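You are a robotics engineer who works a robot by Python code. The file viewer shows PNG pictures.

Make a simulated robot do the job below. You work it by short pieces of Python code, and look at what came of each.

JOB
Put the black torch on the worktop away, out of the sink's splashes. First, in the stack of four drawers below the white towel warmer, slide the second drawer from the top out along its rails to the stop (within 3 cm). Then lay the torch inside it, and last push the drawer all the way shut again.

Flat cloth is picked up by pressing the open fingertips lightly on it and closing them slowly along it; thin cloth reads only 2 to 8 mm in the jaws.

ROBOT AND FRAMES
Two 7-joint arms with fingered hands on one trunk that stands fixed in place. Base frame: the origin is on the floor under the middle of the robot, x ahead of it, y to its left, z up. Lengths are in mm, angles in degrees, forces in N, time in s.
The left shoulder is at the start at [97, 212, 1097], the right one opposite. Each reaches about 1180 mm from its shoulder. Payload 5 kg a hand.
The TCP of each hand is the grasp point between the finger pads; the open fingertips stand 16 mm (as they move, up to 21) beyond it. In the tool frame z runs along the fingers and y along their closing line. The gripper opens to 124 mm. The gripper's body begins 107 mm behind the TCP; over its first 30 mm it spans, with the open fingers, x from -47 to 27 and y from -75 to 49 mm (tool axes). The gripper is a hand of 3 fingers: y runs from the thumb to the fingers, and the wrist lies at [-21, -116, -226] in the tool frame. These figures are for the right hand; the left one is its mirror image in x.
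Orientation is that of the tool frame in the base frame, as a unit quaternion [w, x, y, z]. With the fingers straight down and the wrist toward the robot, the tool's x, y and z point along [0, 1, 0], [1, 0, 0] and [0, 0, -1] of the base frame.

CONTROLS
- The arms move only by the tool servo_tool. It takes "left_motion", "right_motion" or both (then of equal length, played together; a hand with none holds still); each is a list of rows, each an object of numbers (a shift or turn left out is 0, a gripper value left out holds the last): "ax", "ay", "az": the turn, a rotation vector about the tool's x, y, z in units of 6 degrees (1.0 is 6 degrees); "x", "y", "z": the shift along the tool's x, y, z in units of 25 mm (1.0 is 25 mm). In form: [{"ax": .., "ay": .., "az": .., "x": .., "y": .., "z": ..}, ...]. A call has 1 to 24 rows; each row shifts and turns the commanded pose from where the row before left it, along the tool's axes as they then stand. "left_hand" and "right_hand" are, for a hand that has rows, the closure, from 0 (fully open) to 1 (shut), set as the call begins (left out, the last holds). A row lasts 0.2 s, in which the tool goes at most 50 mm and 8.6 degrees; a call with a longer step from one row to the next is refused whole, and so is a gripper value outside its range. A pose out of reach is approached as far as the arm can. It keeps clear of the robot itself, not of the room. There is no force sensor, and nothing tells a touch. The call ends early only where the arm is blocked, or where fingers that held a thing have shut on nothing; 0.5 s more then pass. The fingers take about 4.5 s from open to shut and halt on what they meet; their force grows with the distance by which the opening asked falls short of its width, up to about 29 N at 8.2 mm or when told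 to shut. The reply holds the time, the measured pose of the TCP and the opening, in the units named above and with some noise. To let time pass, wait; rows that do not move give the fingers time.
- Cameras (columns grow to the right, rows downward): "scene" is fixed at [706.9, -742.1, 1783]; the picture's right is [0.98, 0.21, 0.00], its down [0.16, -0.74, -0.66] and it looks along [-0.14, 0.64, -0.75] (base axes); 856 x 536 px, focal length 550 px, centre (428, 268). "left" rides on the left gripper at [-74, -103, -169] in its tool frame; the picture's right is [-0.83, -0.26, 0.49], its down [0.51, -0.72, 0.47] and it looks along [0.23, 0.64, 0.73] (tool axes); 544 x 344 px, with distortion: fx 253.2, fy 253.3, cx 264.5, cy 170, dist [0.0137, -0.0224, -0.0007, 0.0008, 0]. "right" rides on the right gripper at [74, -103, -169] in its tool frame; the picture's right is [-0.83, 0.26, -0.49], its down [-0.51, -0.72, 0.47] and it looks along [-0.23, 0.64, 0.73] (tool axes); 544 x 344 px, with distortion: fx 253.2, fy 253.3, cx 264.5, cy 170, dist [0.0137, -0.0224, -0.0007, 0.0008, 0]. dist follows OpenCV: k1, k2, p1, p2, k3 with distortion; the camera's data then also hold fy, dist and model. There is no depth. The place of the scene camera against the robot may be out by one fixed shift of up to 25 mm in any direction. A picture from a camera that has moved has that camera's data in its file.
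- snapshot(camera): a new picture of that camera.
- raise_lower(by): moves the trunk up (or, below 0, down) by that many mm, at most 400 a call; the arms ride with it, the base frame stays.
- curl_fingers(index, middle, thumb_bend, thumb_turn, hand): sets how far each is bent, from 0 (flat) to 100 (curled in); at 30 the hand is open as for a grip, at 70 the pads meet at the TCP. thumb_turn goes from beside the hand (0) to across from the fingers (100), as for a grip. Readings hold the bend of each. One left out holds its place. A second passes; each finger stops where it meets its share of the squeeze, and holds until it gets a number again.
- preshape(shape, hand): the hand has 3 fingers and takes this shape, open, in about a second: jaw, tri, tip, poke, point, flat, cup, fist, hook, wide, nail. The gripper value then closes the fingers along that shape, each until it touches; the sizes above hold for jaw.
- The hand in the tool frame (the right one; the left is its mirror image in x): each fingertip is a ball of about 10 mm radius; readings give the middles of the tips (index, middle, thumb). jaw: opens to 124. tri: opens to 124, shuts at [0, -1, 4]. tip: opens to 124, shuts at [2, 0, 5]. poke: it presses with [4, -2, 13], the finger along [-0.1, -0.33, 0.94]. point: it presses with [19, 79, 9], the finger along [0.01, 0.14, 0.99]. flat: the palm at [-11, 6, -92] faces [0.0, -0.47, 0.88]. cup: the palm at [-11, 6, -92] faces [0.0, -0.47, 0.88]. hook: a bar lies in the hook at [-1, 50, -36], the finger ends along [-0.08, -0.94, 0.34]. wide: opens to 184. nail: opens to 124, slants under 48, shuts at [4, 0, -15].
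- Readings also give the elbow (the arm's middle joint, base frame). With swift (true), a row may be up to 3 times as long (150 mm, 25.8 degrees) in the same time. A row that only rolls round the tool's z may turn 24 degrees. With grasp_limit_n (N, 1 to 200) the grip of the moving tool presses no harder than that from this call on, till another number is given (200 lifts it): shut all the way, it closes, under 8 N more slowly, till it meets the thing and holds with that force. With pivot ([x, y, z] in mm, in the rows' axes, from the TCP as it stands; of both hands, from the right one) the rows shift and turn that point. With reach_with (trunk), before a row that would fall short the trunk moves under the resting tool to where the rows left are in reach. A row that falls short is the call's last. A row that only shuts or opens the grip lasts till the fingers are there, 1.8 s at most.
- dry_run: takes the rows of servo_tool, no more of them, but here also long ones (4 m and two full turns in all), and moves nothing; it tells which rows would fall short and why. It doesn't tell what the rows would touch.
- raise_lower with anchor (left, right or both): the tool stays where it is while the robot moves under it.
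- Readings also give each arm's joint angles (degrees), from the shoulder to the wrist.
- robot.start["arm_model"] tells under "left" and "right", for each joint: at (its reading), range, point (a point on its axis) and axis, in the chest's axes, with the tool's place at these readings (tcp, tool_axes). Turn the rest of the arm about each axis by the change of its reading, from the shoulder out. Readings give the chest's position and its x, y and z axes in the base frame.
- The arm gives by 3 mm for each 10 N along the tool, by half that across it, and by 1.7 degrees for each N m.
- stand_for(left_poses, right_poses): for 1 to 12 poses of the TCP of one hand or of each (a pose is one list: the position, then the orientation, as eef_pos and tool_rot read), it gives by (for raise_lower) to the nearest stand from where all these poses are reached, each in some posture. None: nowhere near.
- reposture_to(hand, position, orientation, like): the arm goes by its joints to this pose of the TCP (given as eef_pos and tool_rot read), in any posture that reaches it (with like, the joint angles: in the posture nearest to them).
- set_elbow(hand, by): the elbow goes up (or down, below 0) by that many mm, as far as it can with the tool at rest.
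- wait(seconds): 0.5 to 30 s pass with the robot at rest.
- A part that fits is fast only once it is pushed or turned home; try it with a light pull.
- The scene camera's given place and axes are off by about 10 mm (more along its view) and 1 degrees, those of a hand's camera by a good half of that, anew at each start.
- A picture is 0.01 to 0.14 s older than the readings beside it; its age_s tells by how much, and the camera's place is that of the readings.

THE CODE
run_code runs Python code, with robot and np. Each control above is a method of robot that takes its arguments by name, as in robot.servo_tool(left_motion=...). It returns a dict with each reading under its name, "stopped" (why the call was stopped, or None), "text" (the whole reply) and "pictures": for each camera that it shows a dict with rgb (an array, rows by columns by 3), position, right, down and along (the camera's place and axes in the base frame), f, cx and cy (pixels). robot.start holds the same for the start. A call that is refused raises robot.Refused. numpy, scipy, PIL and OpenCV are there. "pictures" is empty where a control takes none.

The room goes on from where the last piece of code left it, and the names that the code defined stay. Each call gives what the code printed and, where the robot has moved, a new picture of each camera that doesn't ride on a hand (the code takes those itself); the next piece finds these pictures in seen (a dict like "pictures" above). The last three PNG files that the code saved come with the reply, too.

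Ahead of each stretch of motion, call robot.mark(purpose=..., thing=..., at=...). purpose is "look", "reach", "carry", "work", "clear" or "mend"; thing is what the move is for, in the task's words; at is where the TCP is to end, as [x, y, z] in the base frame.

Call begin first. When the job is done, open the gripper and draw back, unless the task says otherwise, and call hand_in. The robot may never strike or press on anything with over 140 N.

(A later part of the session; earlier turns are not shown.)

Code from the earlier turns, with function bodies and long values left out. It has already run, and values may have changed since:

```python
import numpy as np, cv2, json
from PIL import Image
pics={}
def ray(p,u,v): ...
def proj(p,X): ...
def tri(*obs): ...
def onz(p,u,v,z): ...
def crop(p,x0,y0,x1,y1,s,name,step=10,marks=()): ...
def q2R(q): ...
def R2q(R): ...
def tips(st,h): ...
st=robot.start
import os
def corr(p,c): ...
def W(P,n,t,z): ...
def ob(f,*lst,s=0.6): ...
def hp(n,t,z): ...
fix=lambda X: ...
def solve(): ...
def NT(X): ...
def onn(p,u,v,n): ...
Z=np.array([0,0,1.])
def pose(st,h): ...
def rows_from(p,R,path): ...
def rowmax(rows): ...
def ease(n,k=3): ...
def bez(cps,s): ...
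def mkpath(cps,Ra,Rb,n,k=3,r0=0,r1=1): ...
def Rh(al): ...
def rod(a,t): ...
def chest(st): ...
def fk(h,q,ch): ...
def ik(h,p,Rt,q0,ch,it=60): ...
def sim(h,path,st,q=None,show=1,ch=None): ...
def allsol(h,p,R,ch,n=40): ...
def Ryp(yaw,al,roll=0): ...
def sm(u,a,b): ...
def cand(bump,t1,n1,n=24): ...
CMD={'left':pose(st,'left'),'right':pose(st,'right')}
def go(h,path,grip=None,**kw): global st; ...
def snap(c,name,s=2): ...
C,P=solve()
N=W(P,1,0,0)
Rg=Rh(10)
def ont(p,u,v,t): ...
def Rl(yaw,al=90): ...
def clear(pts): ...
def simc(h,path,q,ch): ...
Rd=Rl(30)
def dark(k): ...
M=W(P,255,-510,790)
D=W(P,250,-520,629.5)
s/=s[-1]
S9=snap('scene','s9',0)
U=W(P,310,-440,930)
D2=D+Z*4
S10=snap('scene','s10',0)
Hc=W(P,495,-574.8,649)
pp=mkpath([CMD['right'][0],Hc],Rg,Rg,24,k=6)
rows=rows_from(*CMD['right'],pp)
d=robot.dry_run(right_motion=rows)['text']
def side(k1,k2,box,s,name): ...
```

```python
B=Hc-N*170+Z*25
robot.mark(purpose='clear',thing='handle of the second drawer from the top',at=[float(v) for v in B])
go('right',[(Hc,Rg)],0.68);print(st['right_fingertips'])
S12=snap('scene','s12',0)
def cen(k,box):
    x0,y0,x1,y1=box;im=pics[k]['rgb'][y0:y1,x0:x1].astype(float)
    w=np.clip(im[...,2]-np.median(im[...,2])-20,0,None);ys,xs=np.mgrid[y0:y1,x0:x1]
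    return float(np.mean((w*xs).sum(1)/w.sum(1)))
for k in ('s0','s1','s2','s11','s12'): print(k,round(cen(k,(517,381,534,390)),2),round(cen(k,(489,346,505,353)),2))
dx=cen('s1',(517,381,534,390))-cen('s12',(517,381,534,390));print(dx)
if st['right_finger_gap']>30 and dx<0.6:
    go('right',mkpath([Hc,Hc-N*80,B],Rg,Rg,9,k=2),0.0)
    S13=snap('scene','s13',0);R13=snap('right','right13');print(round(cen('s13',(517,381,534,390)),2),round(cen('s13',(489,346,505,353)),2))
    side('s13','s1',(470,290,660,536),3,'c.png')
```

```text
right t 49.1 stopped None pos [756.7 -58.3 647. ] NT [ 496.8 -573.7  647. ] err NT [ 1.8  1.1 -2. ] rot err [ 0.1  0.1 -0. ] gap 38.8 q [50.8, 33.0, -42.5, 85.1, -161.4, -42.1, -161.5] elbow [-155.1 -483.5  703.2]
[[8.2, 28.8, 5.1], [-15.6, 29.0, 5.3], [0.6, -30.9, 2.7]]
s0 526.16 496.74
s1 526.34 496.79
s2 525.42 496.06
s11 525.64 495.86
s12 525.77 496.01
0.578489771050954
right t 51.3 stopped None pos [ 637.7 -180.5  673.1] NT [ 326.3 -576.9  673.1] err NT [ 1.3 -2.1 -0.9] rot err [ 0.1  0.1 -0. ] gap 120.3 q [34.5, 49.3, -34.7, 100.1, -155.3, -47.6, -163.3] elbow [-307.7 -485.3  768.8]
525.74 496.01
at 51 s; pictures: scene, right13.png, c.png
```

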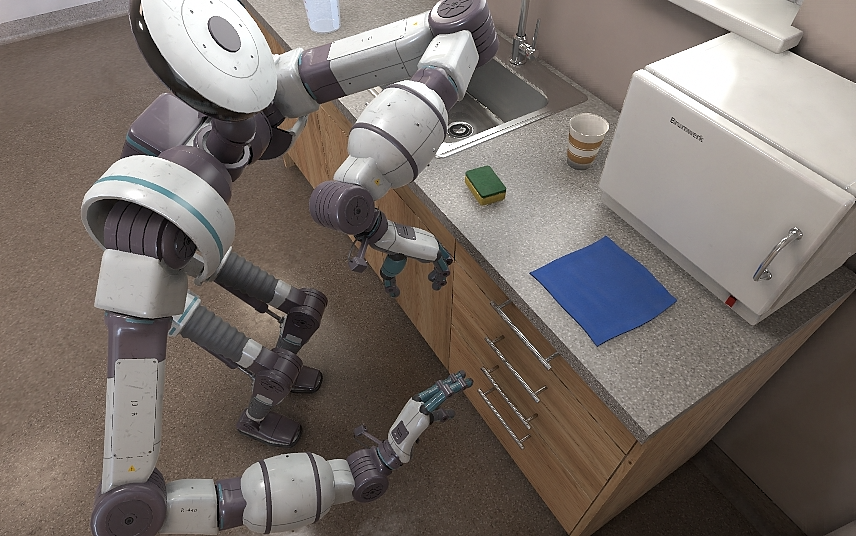

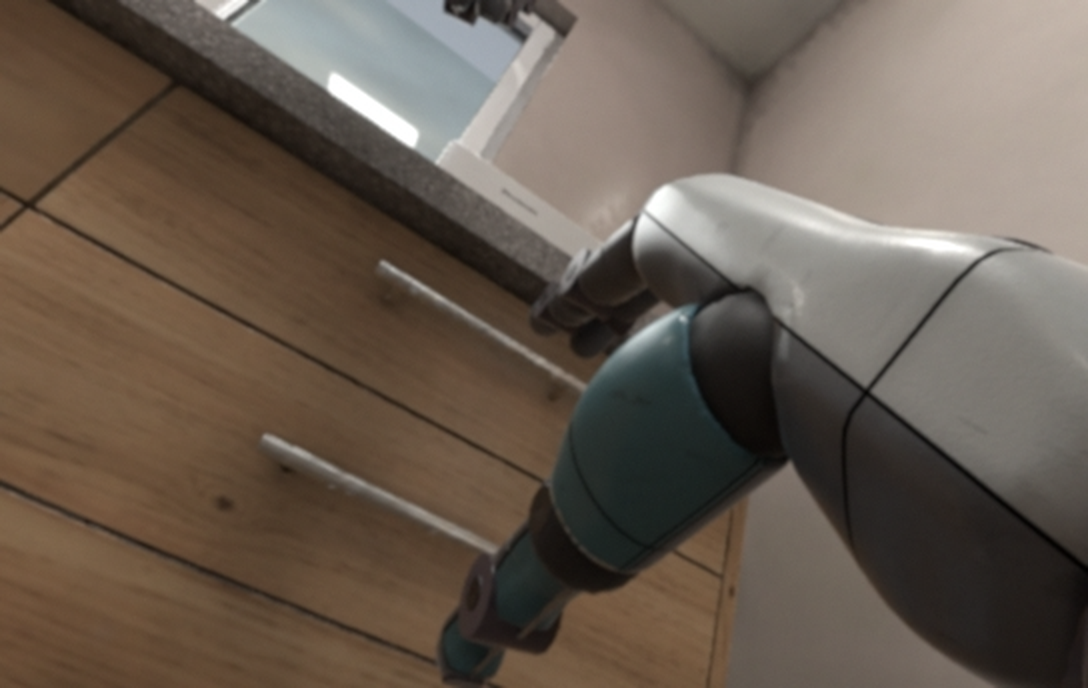

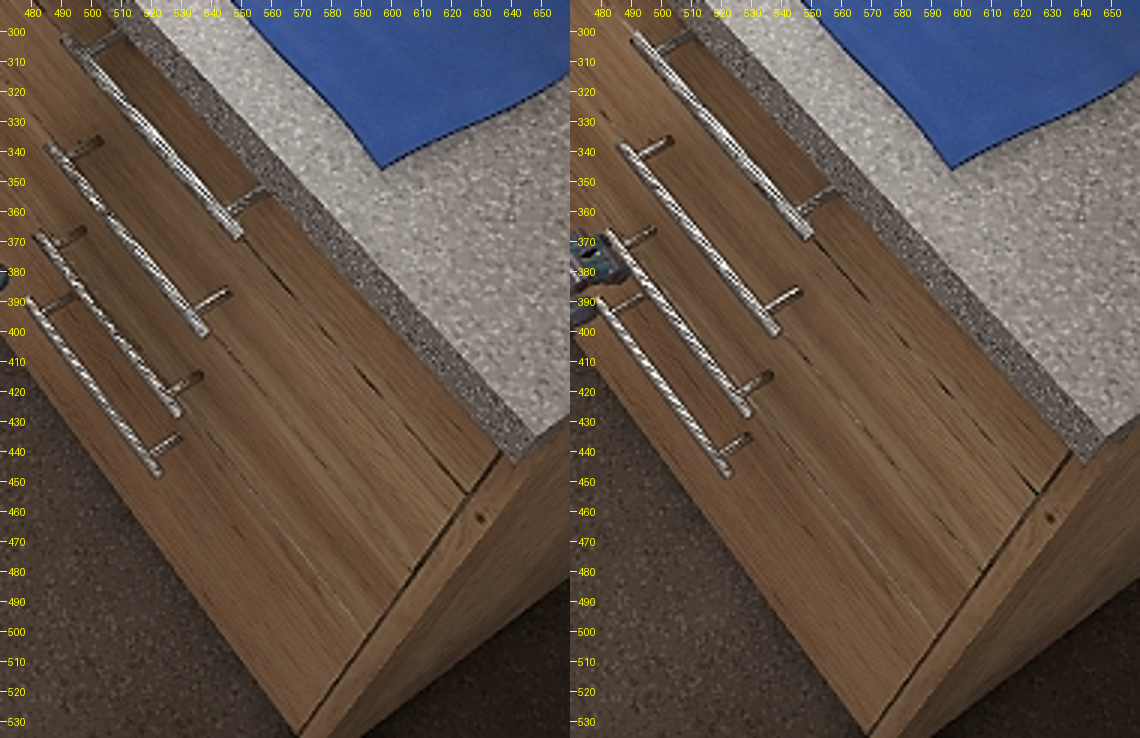

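```python
def rowx(n,y):
    a,b=proj(S13,W(P,n,P['tL'],P['z2'])),proj(S13,W(P,n,P['tR'],P['z2']));return a[0]+(y-a[1])*(b[0]-a[0])/(b[1]-a[1])
k=rowx(P['hn'],385)-rowx(P['hn']-1,385);print('px per mm',k)
for box in ((517,381,534,390),(489,346,505,353),(500,360,520,372)):
    print('second drawer out by',round((np.mean([cen('s0',box),cen('s1',box)])-cen('s13',box))/k,1),'mm')
for nm,box in (('1',(520,340,542,350)),('3',(502,400,520,410)),('4',(496,412,513,422))):
    print('drawer',nm,round((np.mean([cen('s0',box),cen('s1',box)])-cen('s13',box))/k,1))
```

```text
px per mm 0.5183982643162608
second drawer out by 1.0 mm
second drawer out by 1.5 mm
second drawer out by 1.6 mm
drawer 1 0.0
drawer 3 1.5
drawer 4 0.4
at 51 s; pictures: none, as the robot has not moved
```

Request:
hand_in()

```text
Handed in.
```

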